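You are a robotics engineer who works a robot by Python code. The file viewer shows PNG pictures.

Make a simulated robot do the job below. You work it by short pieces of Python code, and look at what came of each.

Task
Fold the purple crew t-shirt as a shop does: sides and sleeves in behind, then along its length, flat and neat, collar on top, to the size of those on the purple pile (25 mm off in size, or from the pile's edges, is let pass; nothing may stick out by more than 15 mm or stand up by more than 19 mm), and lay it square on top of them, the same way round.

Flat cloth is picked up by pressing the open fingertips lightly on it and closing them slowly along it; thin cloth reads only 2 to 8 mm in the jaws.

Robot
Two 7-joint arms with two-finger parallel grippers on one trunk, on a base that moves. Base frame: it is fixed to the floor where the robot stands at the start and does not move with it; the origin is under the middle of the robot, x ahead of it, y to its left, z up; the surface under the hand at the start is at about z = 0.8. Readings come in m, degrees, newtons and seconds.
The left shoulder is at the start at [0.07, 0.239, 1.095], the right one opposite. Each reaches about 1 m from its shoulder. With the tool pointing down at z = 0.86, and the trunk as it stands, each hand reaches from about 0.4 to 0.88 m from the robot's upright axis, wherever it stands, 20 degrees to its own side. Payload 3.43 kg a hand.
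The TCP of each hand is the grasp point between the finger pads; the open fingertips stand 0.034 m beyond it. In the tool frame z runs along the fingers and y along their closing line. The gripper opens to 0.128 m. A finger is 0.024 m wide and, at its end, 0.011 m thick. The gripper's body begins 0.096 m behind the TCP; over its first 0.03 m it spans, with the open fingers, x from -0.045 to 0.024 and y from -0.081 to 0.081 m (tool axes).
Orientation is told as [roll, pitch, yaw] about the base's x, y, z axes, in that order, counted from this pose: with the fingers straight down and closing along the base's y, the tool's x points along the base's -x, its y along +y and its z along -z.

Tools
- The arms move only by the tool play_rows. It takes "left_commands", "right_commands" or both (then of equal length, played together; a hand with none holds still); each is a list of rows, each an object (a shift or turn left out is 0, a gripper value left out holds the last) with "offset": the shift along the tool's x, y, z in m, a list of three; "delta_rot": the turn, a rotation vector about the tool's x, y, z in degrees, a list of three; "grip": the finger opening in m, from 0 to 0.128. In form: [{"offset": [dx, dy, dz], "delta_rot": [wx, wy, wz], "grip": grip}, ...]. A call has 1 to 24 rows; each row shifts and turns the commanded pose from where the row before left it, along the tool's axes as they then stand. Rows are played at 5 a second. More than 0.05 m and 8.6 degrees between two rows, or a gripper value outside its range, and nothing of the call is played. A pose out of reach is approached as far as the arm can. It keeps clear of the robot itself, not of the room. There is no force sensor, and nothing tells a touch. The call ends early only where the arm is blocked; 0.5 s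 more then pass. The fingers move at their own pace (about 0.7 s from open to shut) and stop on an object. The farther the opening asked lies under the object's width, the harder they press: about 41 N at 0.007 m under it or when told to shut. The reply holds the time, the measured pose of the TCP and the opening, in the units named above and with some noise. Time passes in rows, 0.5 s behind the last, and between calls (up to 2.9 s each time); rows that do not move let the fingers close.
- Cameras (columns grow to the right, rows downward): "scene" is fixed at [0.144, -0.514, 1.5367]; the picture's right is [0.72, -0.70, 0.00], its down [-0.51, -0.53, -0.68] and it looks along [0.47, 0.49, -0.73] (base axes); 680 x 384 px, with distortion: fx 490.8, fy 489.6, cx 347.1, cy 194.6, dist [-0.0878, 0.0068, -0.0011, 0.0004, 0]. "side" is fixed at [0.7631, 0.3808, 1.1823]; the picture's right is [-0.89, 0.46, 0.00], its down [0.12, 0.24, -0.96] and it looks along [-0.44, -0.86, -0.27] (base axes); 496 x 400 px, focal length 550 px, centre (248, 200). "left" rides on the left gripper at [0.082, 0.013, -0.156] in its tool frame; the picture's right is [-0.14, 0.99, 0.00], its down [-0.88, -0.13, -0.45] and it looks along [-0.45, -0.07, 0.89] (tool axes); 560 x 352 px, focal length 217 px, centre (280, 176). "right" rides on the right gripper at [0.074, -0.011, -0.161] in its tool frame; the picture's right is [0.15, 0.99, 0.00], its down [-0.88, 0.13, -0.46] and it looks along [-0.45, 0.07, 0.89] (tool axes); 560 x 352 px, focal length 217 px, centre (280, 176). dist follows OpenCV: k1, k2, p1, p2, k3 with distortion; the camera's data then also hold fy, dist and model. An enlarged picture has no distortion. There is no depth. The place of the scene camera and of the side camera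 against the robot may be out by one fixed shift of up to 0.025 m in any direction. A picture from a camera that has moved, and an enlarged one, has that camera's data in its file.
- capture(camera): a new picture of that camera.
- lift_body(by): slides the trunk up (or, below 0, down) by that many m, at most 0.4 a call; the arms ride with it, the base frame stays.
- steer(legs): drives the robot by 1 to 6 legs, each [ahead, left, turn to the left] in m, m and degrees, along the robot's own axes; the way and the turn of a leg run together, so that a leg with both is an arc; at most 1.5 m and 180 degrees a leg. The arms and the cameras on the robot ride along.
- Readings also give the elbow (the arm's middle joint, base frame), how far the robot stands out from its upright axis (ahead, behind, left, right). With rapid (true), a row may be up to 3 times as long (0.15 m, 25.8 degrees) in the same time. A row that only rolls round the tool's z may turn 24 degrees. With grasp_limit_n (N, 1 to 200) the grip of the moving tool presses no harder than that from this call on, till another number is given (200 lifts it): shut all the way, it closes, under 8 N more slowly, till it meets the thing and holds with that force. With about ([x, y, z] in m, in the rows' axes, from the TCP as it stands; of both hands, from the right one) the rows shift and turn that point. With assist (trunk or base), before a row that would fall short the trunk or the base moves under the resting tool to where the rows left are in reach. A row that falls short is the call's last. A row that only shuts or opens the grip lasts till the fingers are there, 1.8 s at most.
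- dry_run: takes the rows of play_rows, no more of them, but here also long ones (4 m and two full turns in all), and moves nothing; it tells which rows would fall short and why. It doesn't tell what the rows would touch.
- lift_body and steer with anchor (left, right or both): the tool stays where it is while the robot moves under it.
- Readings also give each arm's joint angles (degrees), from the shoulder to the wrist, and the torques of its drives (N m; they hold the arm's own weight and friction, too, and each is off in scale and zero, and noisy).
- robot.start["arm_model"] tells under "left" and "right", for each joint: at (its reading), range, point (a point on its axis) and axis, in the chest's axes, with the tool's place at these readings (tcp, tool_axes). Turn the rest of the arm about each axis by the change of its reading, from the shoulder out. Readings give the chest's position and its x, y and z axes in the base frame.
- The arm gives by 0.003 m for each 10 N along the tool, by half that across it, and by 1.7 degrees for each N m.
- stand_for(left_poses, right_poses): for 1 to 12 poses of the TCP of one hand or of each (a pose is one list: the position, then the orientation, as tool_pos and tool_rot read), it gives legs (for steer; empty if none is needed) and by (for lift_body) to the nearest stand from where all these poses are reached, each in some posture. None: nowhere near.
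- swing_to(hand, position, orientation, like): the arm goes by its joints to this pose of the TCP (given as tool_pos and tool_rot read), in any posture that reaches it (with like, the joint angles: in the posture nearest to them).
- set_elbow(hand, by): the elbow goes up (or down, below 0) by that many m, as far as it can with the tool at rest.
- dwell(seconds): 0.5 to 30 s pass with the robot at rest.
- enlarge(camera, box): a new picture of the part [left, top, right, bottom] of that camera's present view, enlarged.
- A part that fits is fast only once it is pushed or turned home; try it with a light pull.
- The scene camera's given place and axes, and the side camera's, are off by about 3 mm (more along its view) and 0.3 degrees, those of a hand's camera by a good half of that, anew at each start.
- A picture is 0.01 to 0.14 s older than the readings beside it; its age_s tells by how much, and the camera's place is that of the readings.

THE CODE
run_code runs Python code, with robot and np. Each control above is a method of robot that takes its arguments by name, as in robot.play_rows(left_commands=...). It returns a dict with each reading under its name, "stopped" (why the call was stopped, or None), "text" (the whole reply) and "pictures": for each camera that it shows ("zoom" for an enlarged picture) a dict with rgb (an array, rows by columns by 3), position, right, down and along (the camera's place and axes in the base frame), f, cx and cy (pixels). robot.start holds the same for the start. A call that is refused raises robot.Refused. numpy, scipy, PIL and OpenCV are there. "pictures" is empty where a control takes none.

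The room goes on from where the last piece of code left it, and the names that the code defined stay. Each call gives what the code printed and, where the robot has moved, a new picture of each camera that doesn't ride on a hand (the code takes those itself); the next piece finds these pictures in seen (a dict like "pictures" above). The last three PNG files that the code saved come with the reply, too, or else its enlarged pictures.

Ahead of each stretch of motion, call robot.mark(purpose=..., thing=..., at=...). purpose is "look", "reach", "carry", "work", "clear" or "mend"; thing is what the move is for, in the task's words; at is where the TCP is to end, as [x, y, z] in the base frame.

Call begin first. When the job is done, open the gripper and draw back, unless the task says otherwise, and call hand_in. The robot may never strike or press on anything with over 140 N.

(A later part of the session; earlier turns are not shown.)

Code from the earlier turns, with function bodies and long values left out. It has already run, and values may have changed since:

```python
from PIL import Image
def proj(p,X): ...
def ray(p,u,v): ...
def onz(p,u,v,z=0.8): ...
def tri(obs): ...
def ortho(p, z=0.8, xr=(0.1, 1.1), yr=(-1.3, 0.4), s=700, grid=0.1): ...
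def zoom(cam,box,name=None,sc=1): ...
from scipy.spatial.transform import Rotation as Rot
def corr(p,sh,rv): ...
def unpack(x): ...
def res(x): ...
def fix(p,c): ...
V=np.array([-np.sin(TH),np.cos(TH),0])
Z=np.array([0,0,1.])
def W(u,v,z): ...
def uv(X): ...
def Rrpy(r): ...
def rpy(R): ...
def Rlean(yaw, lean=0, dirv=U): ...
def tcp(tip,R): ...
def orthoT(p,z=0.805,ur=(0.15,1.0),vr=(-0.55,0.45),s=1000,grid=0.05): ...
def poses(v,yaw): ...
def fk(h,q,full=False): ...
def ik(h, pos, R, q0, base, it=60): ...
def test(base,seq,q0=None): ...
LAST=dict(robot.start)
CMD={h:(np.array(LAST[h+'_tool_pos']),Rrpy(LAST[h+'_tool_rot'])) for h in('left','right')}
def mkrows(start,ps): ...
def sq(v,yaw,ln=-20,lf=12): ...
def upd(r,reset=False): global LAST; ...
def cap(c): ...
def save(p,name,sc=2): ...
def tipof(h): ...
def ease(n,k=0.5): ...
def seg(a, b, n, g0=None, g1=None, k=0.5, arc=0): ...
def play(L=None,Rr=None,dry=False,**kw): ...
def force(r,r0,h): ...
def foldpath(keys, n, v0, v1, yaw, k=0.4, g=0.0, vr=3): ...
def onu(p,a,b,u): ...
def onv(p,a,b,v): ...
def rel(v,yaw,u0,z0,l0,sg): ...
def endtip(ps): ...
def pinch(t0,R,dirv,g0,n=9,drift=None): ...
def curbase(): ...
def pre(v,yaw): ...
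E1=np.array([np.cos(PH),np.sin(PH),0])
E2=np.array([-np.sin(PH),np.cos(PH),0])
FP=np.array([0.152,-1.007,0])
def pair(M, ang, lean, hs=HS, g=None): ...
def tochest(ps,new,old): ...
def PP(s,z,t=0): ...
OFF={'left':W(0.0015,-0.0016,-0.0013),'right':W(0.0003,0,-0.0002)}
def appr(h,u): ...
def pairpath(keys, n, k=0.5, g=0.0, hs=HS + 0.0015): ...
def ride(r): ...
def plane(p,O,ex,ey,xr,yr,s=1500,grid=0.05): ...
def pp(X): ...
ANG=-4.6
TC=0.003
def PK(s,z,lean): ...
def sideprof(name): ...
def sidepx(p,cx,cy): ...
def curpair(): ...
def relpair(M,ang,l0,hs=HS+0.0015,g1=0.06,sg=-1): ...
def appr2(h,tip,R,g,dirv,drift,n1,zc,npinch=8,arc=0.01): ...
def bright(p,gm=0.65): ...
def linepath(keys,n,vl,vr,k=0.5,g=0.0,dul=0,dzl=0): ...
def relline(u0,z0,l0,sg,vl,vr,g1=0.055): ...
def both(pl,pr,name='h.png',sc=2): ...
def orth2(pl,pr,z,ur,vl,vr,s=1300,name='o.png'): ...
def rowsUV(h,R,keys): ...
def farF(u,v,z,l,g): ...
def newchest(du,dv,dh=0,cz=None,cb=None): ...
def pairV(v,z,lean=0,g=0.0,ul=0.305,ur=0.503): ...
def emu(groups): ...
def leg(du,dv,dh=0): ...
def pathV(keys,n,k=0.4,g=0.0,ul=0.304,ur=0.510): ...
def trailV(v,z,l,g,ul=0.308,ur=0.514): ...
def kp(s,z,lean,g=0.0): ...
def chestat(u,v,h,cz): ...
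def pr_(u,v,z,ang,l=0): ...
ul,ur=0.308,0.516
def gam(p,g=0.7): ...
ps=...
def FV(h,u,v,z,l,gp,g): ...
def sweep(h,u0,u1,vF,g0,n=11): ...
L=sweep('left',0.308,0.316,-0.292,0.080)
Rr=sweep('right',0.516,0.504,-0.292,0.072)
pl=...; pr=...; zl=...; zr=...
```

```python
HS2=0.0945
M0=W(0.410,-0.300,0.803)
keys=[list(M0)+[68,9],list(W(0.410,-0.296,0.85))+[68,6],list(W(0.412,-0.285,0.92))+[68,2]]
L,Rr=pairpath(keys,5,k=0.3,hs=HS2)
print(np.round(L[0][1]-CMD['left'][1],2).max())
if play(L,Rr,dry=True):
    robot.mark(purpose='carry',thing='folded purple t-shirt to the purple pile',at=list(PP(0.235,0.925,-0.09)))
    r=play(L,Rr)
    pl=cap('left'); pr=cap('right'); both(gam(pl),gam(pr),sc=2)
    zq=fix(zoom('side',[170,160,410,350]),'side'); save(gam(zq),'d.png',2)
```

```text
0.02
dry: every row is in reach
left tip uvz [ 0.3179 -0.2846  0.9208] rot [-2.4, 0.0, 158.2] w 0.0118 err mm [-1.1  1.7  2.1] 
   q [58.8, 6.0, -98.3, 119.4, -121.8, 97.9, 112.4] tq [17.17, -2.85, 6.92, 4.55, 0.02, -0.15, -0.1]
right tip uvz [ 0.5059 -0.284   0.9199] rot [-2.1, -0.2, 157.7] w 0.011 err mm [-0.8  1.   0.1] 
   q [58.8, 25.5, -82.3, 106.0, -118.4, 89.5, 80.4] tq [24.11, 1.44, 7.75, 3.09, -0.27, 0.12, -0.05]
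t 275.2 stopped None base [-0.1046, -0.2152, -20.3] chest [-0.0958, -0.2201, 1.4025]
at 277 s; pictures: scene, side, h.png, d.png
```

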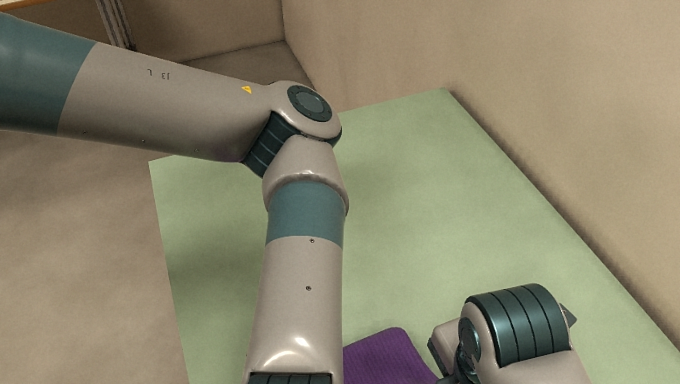

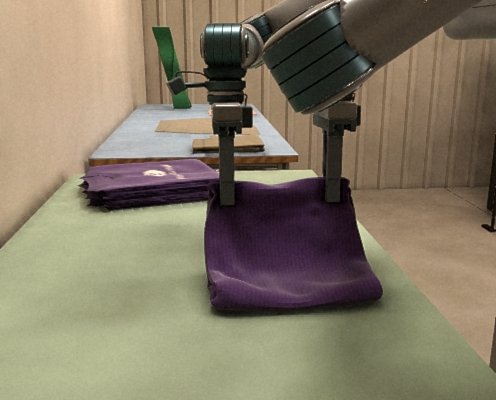

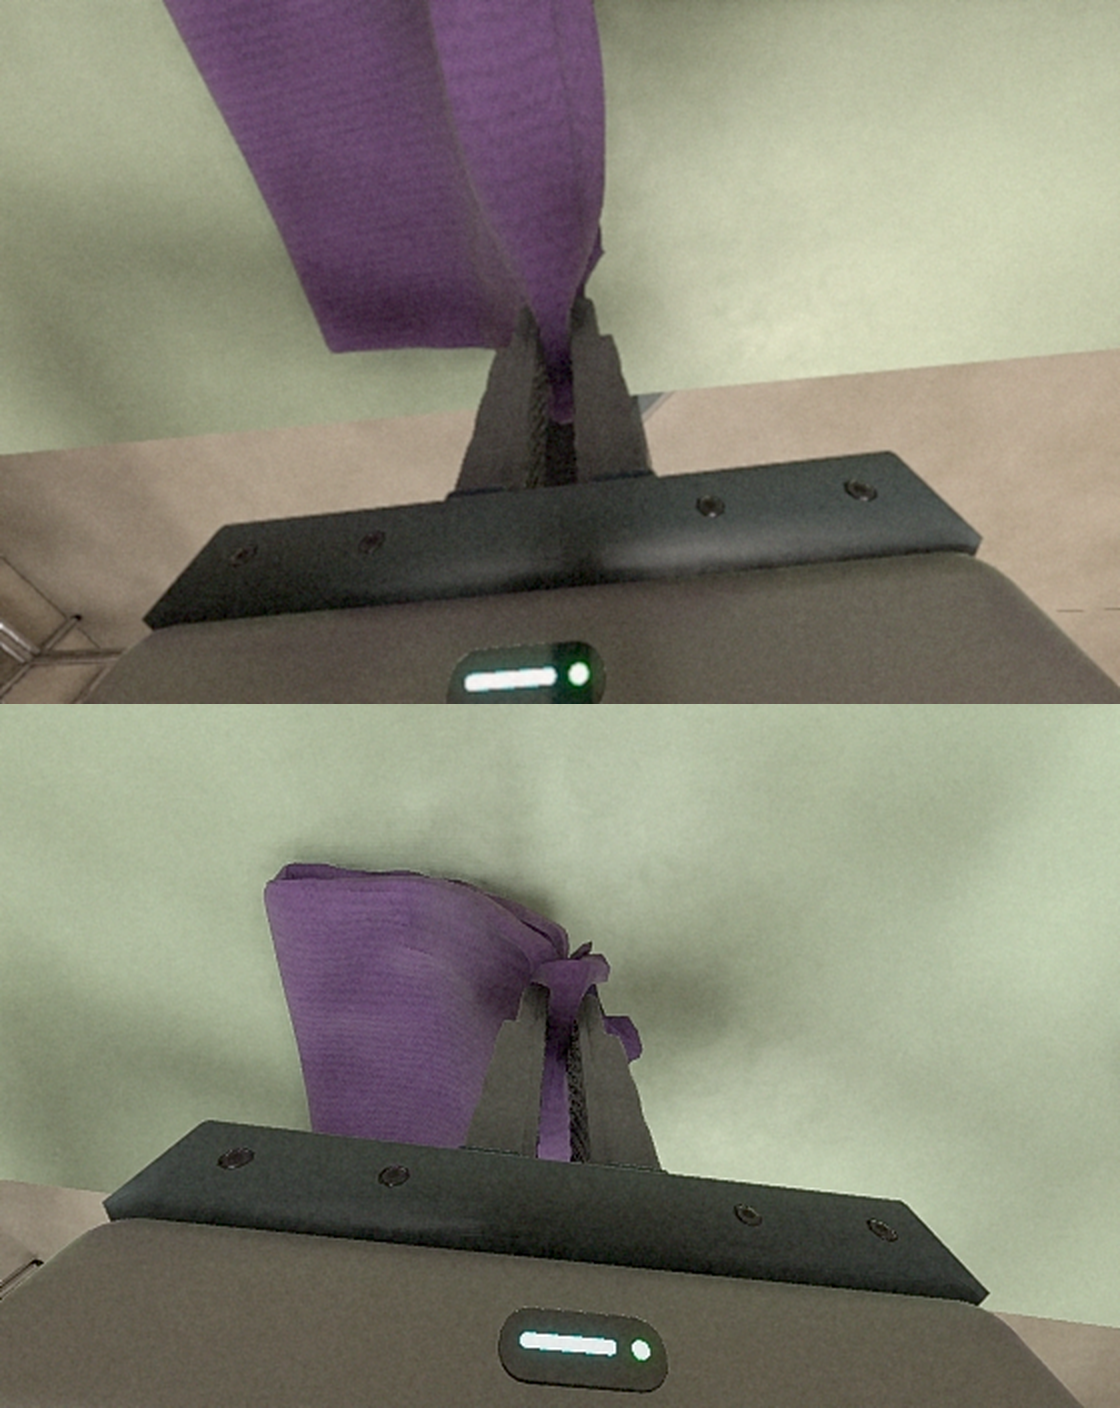

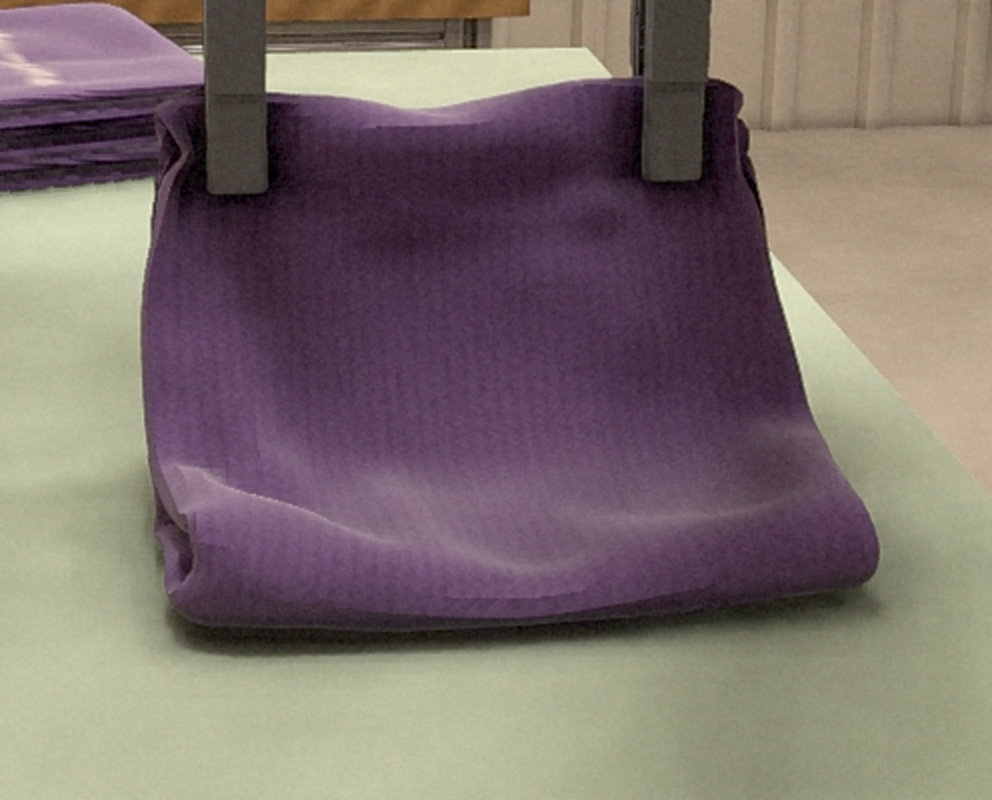

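```python
bx=LAST['robot x, y, heading']; b0=np.array([bx[0],bx[1],0]); bt=W(0.04,-0.625,0); ht=-30
dh=ht-bx[2]
Rz=Rot.from_euler('z',-dh,degrees=True).as_matrix()
Tgt=PP(-0.035,1.14,TC); Mpre=Rz@(Tgt-bt)+b0; print(uv(Tgt),uv(Mpre))
keys=[list(W(0.412,-0.285,0.92))+[68,2],list(W(0.415,-0.272,1.0))+[68,0],list(W(0.425,-0.285,1.075))+[65,0],list(W(0.46,-0.34,1.125))+[42,0],list(Mpre)+[ANG-dh,0]]
L,Rr=pairpath(keys,20,k=0.4,hs=HS2)
if play(L,Rr,dry=True):
    r=play(L,Rr)
    if not r['stopped']:
        hm=np.radians(bx[2]+dh/2); d=bt-b0
        lg=[float(d[0]*np.cos(hm)+d[1]*np.sin(hm)),float(-d[0]*np.sin(hm)+d[1]*np.cos(hm)),float(dh)]; print(lg)
        r=robot.steer(legs=[lg]); print(r['stopped']); ride(r)
    M,ang=curpair(); print(pp(M),ang)
    pl=cap('left'); pr=cap('right'); both(gam(pl),gam(pr),sc=2)
    zq=fix(zoom('side',[60,20,320,230]),'side'); save(gam(zq),'d.png',2.2)
```

```text
[ 0.48390553 -0.88451711  1.14      ] [ 0.46491701 -0.41972736  1.14      ]
dry: every row is in reach
left tip uvz [ 0.4222 -0.3357  1.14  ] rot [-0.1, 0.0, 95.5] w 0.0116 err mm [-1.3  1.5  1.3] 
   q [85.7, 1.6, -84.1, 110.2, -92.4, 96.9, 43.8] tq [21.77, 0.1, 8.63, -0.19, -0.01, 0.05, -0.22]
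right tip uvz [ 0.5074 -0.5032  1.1393] rot [0.0, -0.1, 95.2] w 0.0106 err mm [-0.8  0.6 -0.5] 
   q [78.5, 54.5, -73.3, 121.8, -92.0, 99.6, 130.8] tq [19.95, 3.78, 8.48, -0.48, -0.26, 0.02, 0.15]
t 281.2 stopped None base [-0.1046, -0.2152, -20.3] chest [-0.0959, -0.2214, 1.4015]
[0.07750942094411739, -0.3826051072320884, -9.7]
None
left tip uvz [ 0.4582 -0.7899  1.14  ] rot [0.1, 0.0, 85.3] w 0.0116 err mm [-1.5  1.6  1.3] 
   q [85.7, 1.7, -84.1, 110.2, -92.3, 96.9, 43.4] tq [21.61, -0.6, 8.66, -0.51, 0.0, 0.1, -0.21]
right tip uvz [ 0.5137 -0.9696  1.1397] rot [0.0, -0.1, 85.4] w 0.0104 err mm [-0.3  0.   0.2] 
   q [78.5, 54.4, -73.2, 121.7, -92.0, 99.6, 130.8] tq [19.86, 4.07, 7.99, -1.56, -0.23, 0.06, 0.03]
t 285.0 stopped None base [-0.1906, -0.593, -30.2] chest [-0.185, -0.5981, 1.4015]
[-0.03158595  0.00693325  1.13985005] -4.829089584610188
at 286 s; pictures: scene, side, h.png, d.png
```

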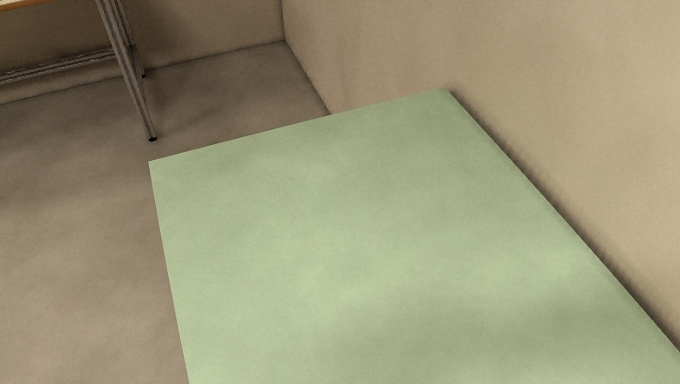

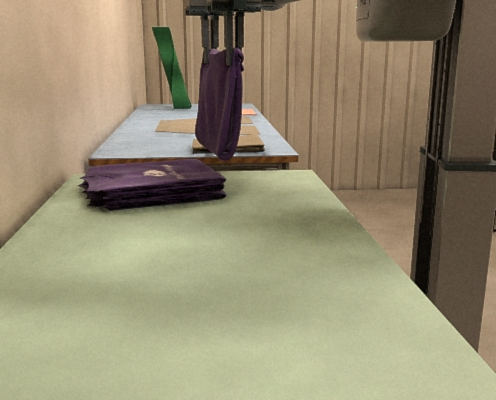

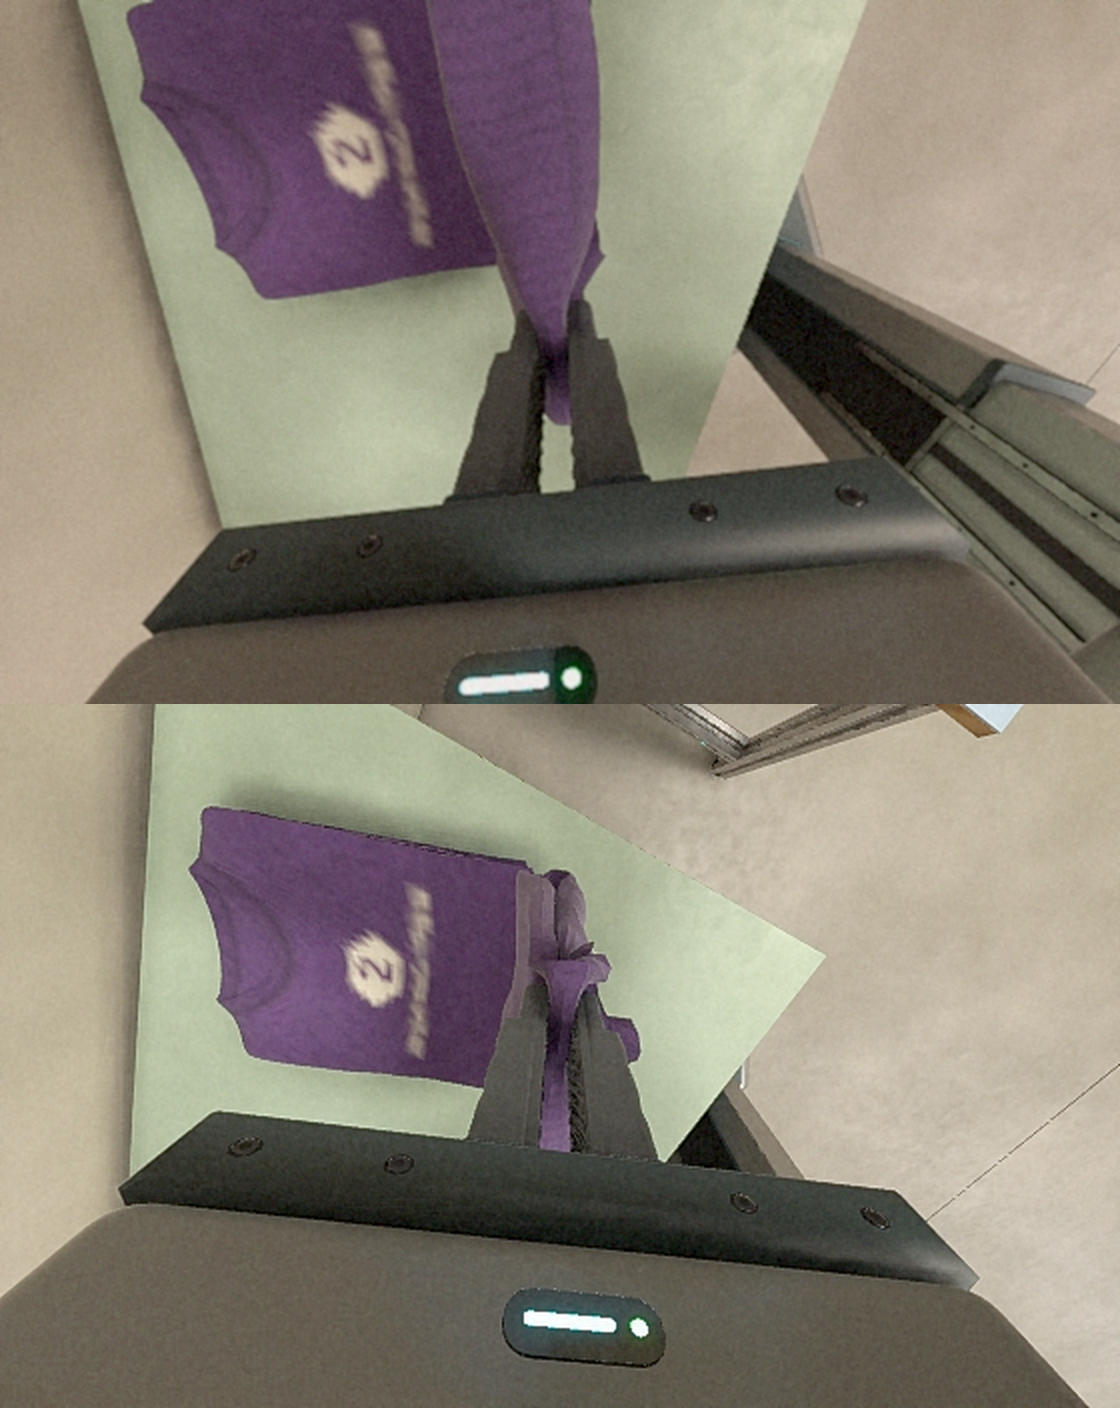

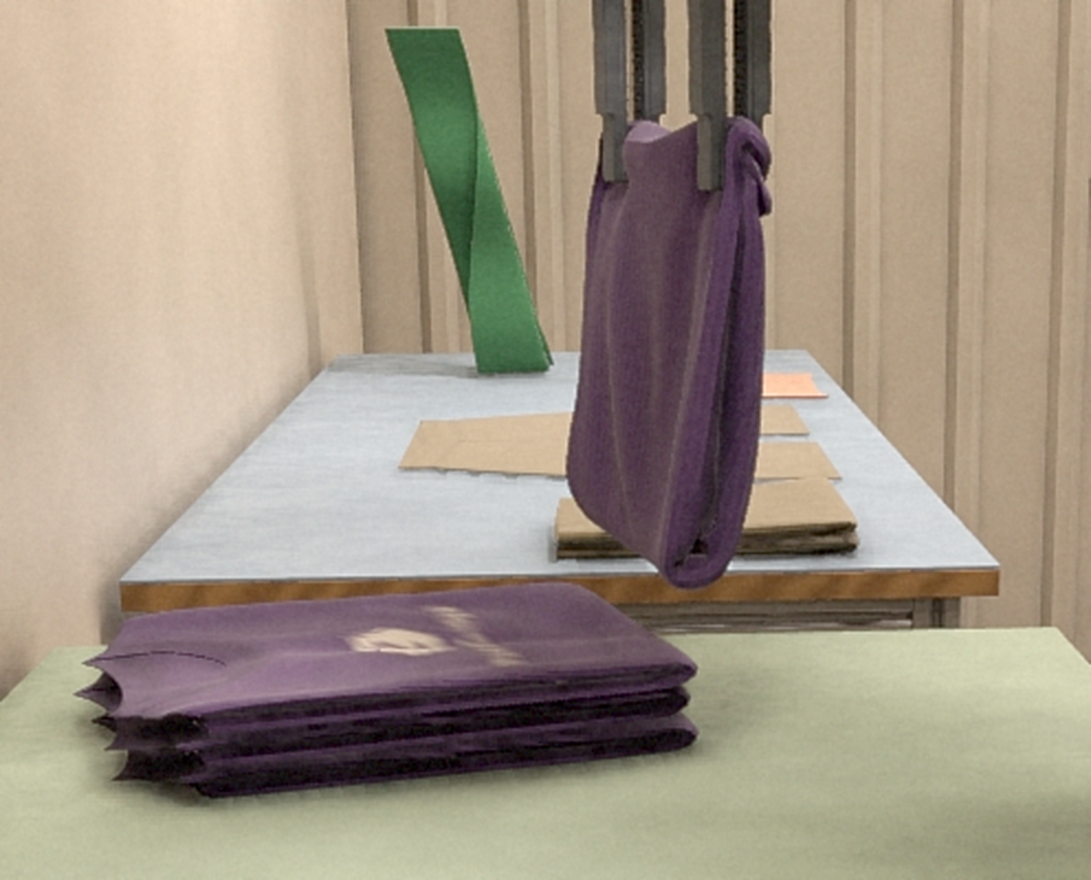

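```python
zq=fix(zoom('side',[60,20,320,230]),'side')
plane(gam(zq),FP+0.138*E2,-E1,Z,(-0.42,0.12),(0.78,1.22),s=2000,grid=0.02).save('pl.png')
zr=fix(zoom('right',[80,30,340,210]),'right')
plane(gam(zr),FP+0.856*Z,-E2,E1,(-0.18,0.18),(-0.06,0.40),s=2000,grid=0.02).save('o.png')
```

```text
at 286 s; pictures: pl.png, o.png
```

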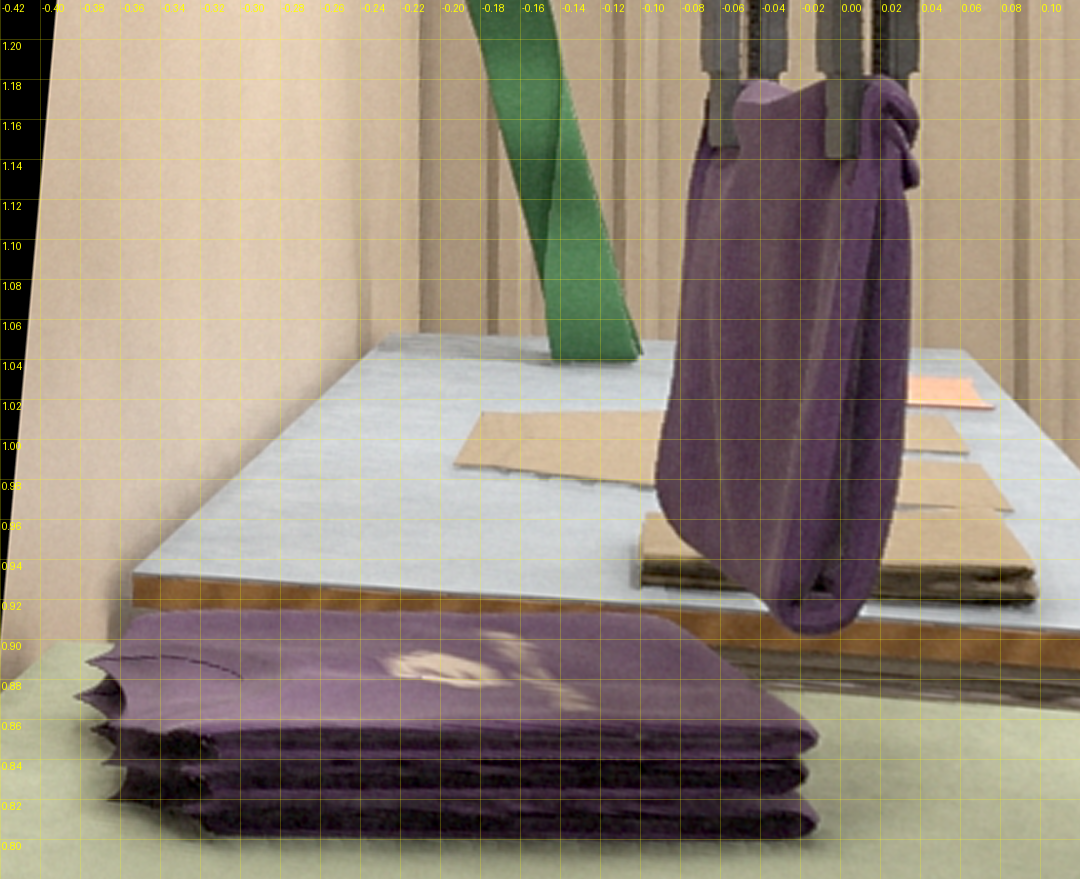

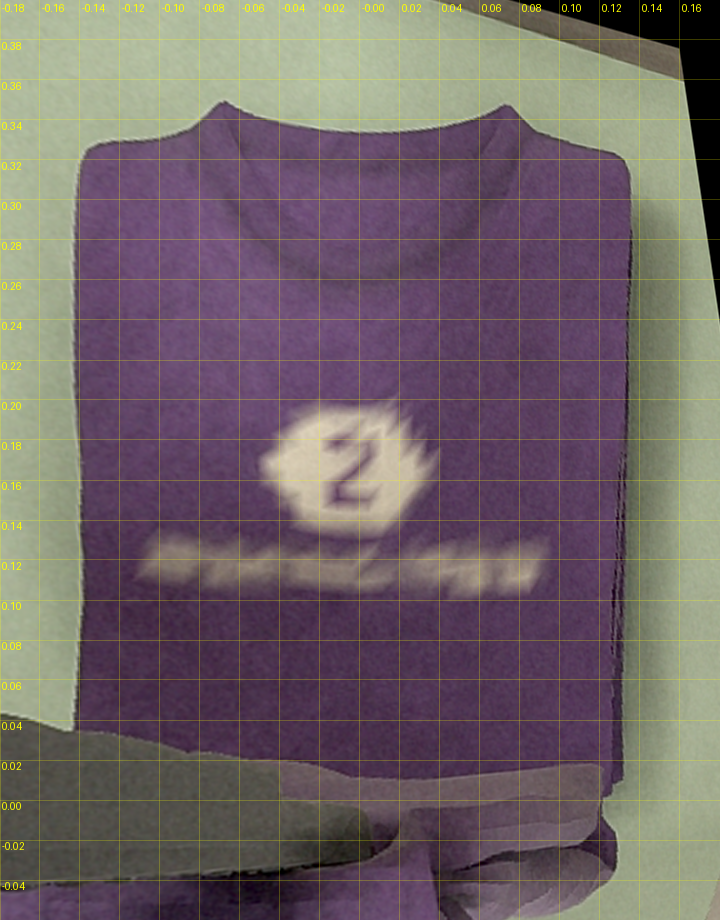

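```python
TC=0.006; ANG=-4.9
k1=[PK(-0.032,1.14,0),PK(-0.012,1.116,-14),PK(0.014,1.097,-24),PK(0.05,1.080,-27),PK(0.085,1.062,-28)]
k2=[PK(0.085,1.062,-28),PK(0.14,1.015,-28),PK(0.19,0.96,-19),PK(0.22,0.916,-7),PK(0.234,0.894,0)]
L,Rr=pairpath(k1,10,k=0.3,hs=HS2); L2,R2=pairpath(k2,11,k=0.4,hs=HS2)
if play(L+L2,Rr+R2,dry=True):
    r=play(L,Rr)
    zq=fix(zoom('side',[60,20,320,230]),'side')
    plane(gam(zq),FP+0.138*E2,-E1,Z,(-0.42,0.12),(0.78,1.22),s=2000,grid=0.02).save('pl.png')
    pl=cap('left'); pr=cap('right'); both(gam(pl),gam(pr),sc=1.5)
```

```text
dry: every row is in reach
left tip uvz [ 0.569  -0.7545  1.0623] rot [28.1, -0.1, 85.0] w 0.0113 err mm [-1.8  1.5  1.6] 
   q [73.3, 11.0, -78.3, 79.8, -79.8, 93.8, 3.4] tq [26.17, 0.45, 7.79, 2.7, 0.47, 0.0, -0.05]
right tip uvz [ 0.6247 -0.9352  1.0614] rot [27.9, 0.0, 84.9] w 0.0102 err mm [-0.7 -0.1 -0.4] 
   q [87.8, 24.8, -102.1, 70.8, -77.8, 102.9, 111.1] tq [30.02, 0.97, 7.14, -1.61, -0.02, 0.77, 0.03]
t 289.0 stopped None base [-0.1906, -0.593, -30.2] chest [-0.1836, -0.5983, 1.4004]
at 289 s; pictures: scene, side, pl.png, h.png
```

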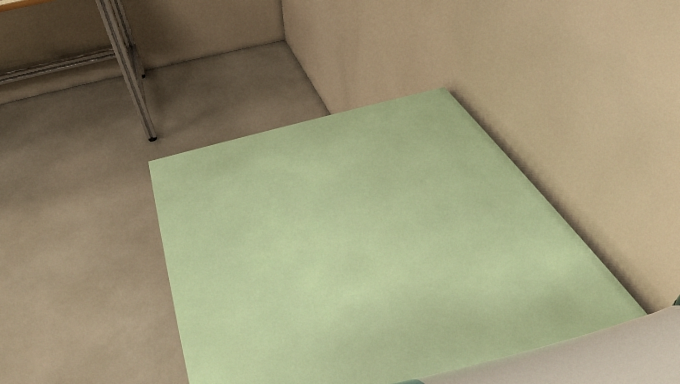

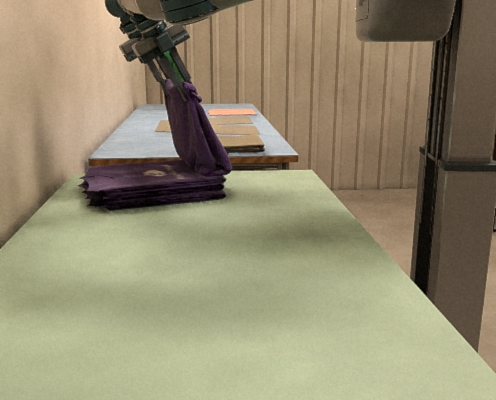

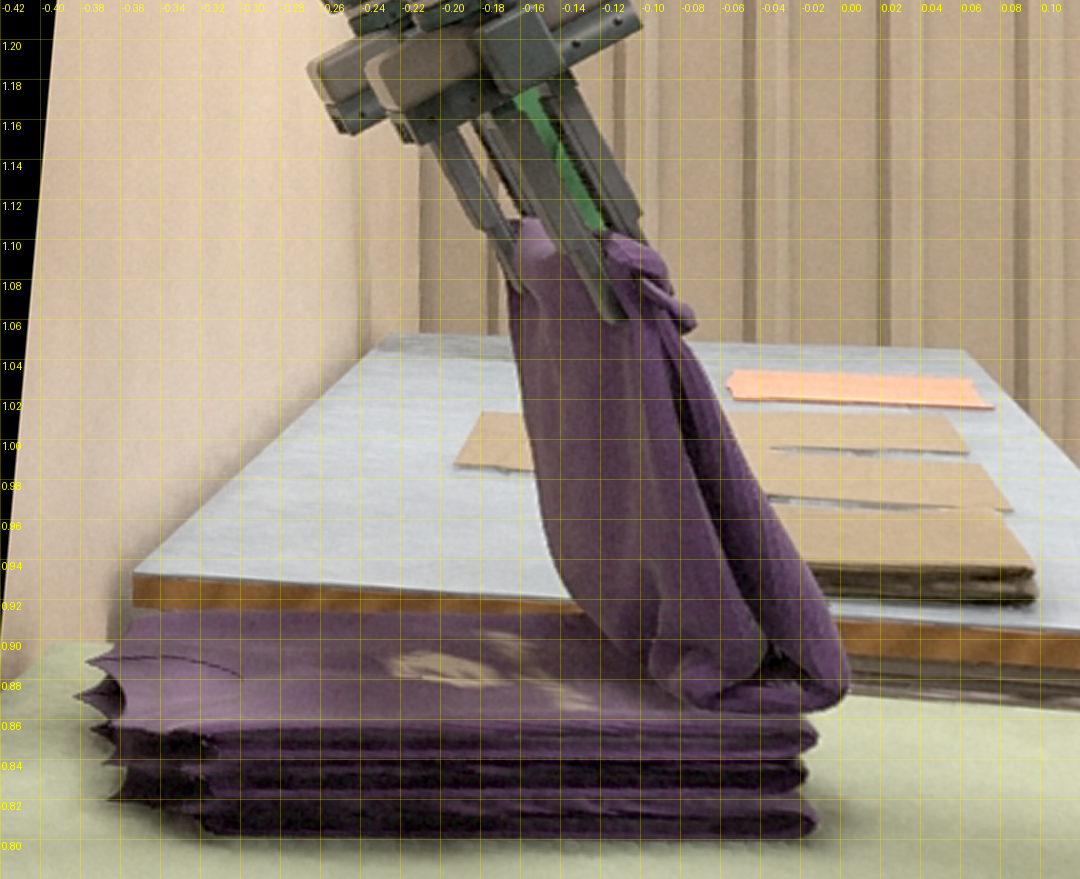

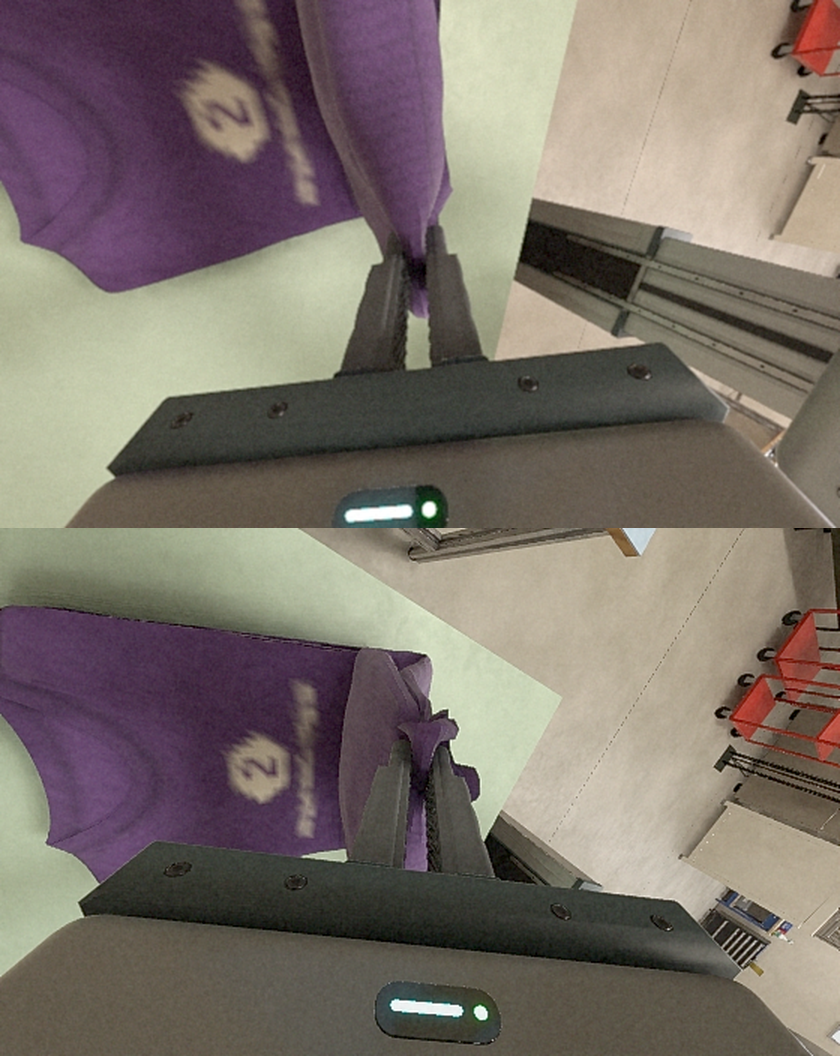

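```python
zq=fix(zoom('side',[150,70,260,200]),'side')
plane(gam(zq,0.55),FP+0.138*E2,-E1,Z,(-0.18,0.05),(0.83,1.13),s=3400,grid=0.02).save('pl.png')
zr=fix(zoom('right',[200,60,340,180]),'right')
plane(gam(zr),FP+0.865*Z,-E2,E1,(-0.04,0.18),(-0.06,0.18),s=3500,grid=0.02).save('o.png')
```

```text
at 289 s; pictures: pl.png, o.png
```

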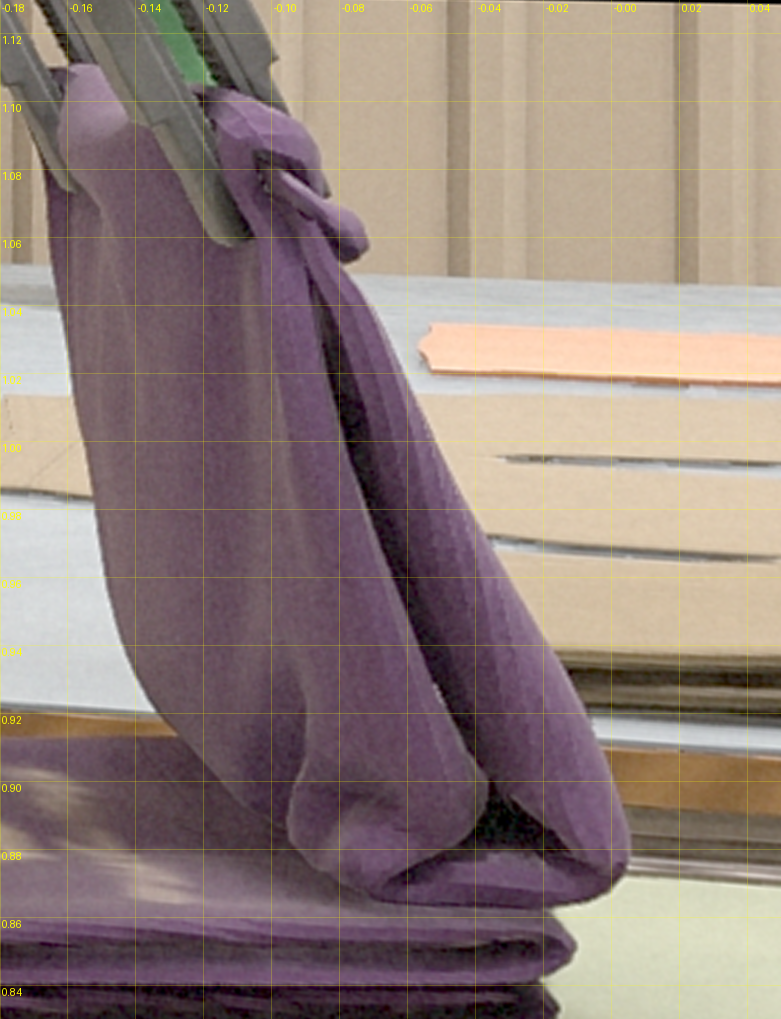

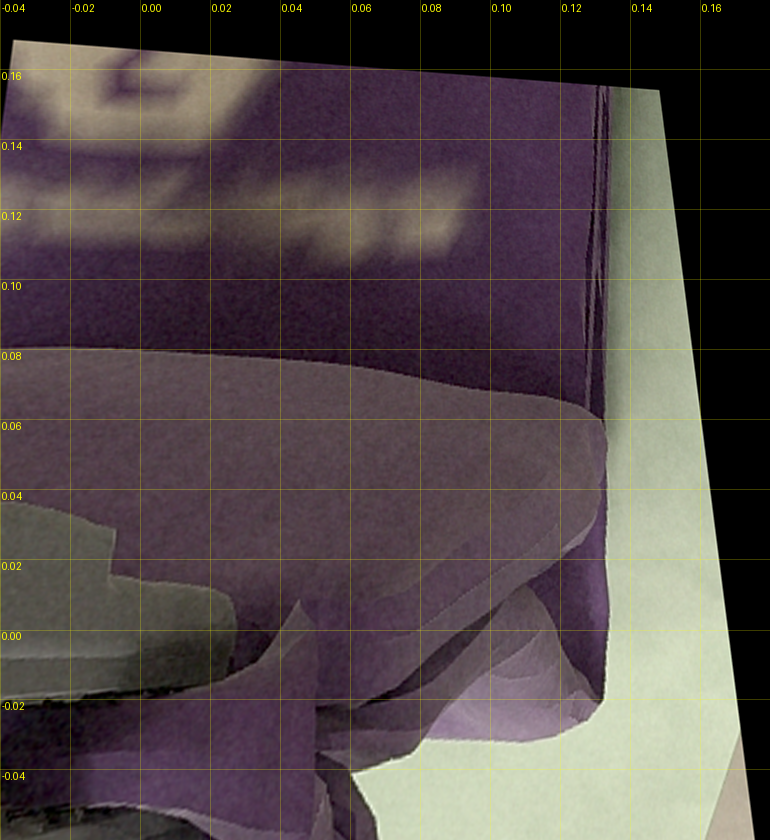

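```python
kb=[PK(0.085,1.062,-28),PK(0.055,1.088,-28),PK(0.018,1.104,-28),PK(-0.018,1.103,-28)]
L,Rr=pairpath(kb,7,k=0.5,hs=HS2)
if play(L,Rr,dry=True):
    robot.mark(purpose='mend',thing='folded purple t-shirt, fold end back to the pile edge',at=list(Rr[-1][0]))
    r=play(L,Rr)
    zq=fix(zoom('side',[160,50,270,200]),'side')
    plane(gam(zq,0.55),FP+0.138*E2,-E1,Z,(-0.14,0.08),(0.82,1.16),s=3000,grid=0.02).save('pl.png')
    zr=fix(zoom('right',[180,40,360,180]),'right')
    plane(gam(zr),FP+0.865*Z,-E2,E1,(-0.04,0.18),(-0.08,0.16),s=3500,grid=0.02).save('o.png')
```

```text
dry: every row is in reach
left tip uvz [ 0.4708 -0.7848  1.1031] rot [28.1, -0.1, 85.0] w 0.0113 err mm [-1.7  2.   1.4] 
   q [73.9, 9.4, -77.7, 96.2, -78.8, 91.1, 21.3] tq [23.23, 0.11, 8.9, 1.71, 0.65, -0.14, -0.06]
right tip uvz [ 0.5271 -0.9657  1.1027] rot [27.9, -0.1, 84.9] w 0.0102 err mm [ 0.1  0.1 -0.1] 
   q [94.3, 38.0, -105.5, 96.0, -73.3, 100.5, 122.1] tq [25.82, -1.1, 7.62, -1.81, 0.17, 0.8, -0.02]
t 291.1 stopped None base [-0.1906, -0.593, -30.2] chest [-0.1842, -0.5984, 1.4013]
at 293 s; pictures: scene, side, pl.png, o.png
```

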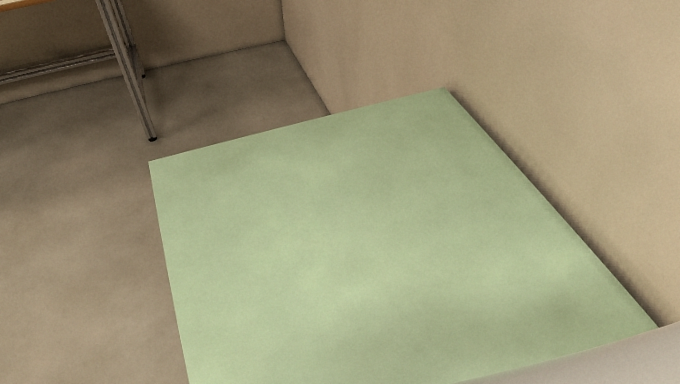

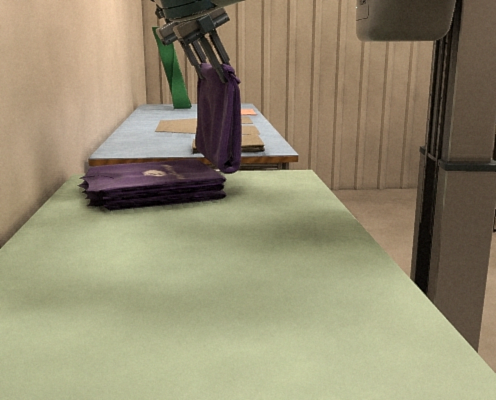

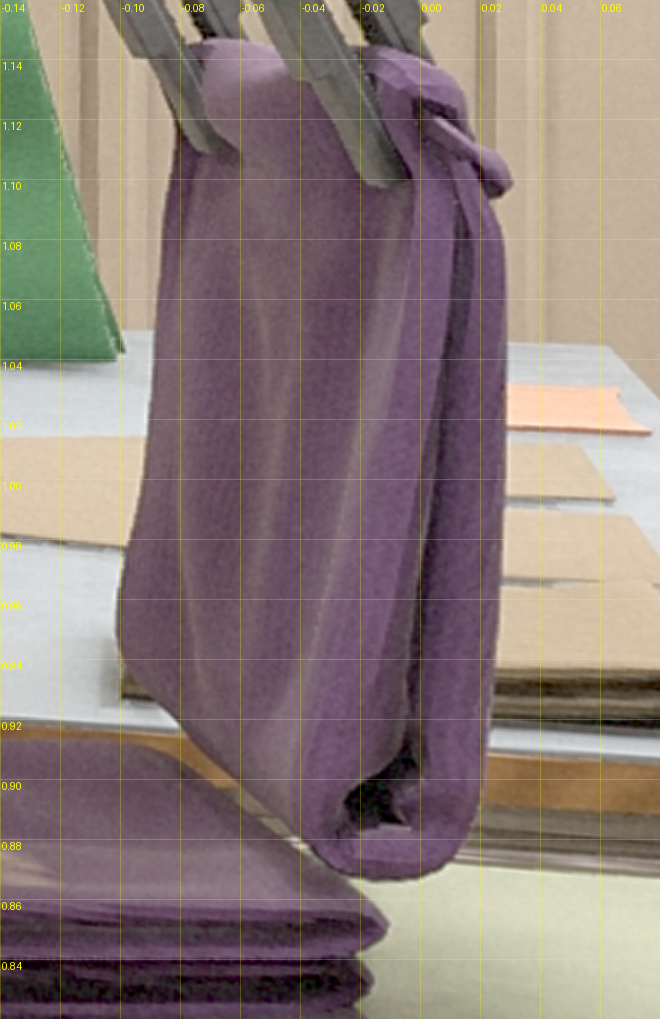

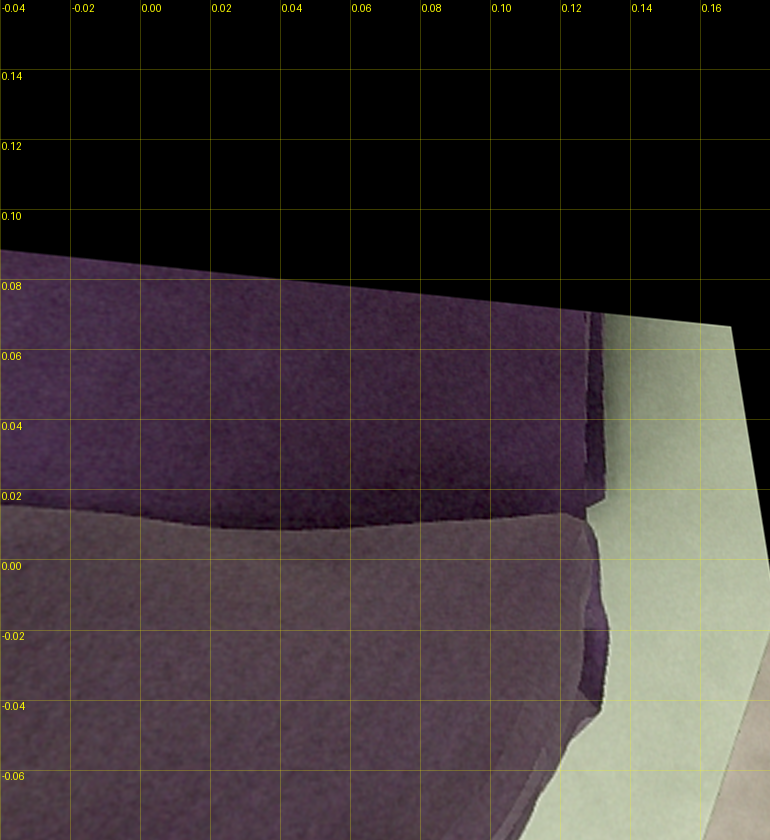

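```python
k3=[PK(-0.018,1.103,-28),PK(-0.017,1.088,-28),PK(0.005,1.079,-28),PK(0.05,1.067,-28),PK(0.10,1.047,-28),PK(0.15,1.014,-26),PK(0.194,0.968,-19),PK(0.221,0.924,-9),PK(0.232,0.897,-3)]
L,Rr=pairpath(k3,20,k=0.4,hs=HS2)
if play(L,Rr,dry=True):
    robot.mark(purpose='carry',thing='folded purple t-shirt onto the purple pile',at=list(Rr[-1][0]))
    r=play(L,Rr)
    zq=fix(zoom('side',[60,100,260,230]),'side')
    plane(gam(zq,0.55),FP+0.138*E2,-E1,Z,(-0.42,0.05),(0.79,0.99),s=2800,grid=0.02).save('pl.png')
    pl=cap('left'); pr=cap('right'); both(gam(pl),gam(pr),sc=2)
    a=plane(gam(pl),FP+0.875*Z,-E2,E1,(-0.18,0.06),(-0.04,0.38),s=2000,grid=0.02); b=plane(gam(pr),FP+0.875*Z,-E2,E1,(-0.06,0.18),(-0.04,0.38),s=2000,grid=0.02)
    im=Image.new('RGB',(a.width+b.width,a.height)); im.paste(a,(0,0)); im.paste(b,(a.width,0)); im.save('o.png')
```

```text
dry: every row is in reach
left tip uvz [ 0.7093 -0.7094  0.8978] rot [3.3, 0.2, 85.3] w 0.0112 err mm [-1.7  2.9  2. ] 
   q [69.3, 8.4, -90.2, 63.5, -104.0, 78.2, -8.4] tq [27.72, 0.29, 6.21, 1.72, -0.27, -0.03, -0.07]
right tip uvz [ 0.7654 -0.8905  0.8971] rot [3.6, -0.2, 85.2] w 0.0101 err mm [0.2 0.6 0.2] 
   q [76.5, 13.4, -104.5, 46.2, -86.9, 71.5, 98.6] tq [31.18, 0.31, 5.01, -2.13, -0.19, -0.17, -0.12]
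t 297.2 stopped None base [-0.1906, -0.593, -30.2] chest [-0.1831, -0.598, 1.4014]
at 298 s; pictures: scene, side, pl.png, h.png, o.png
```

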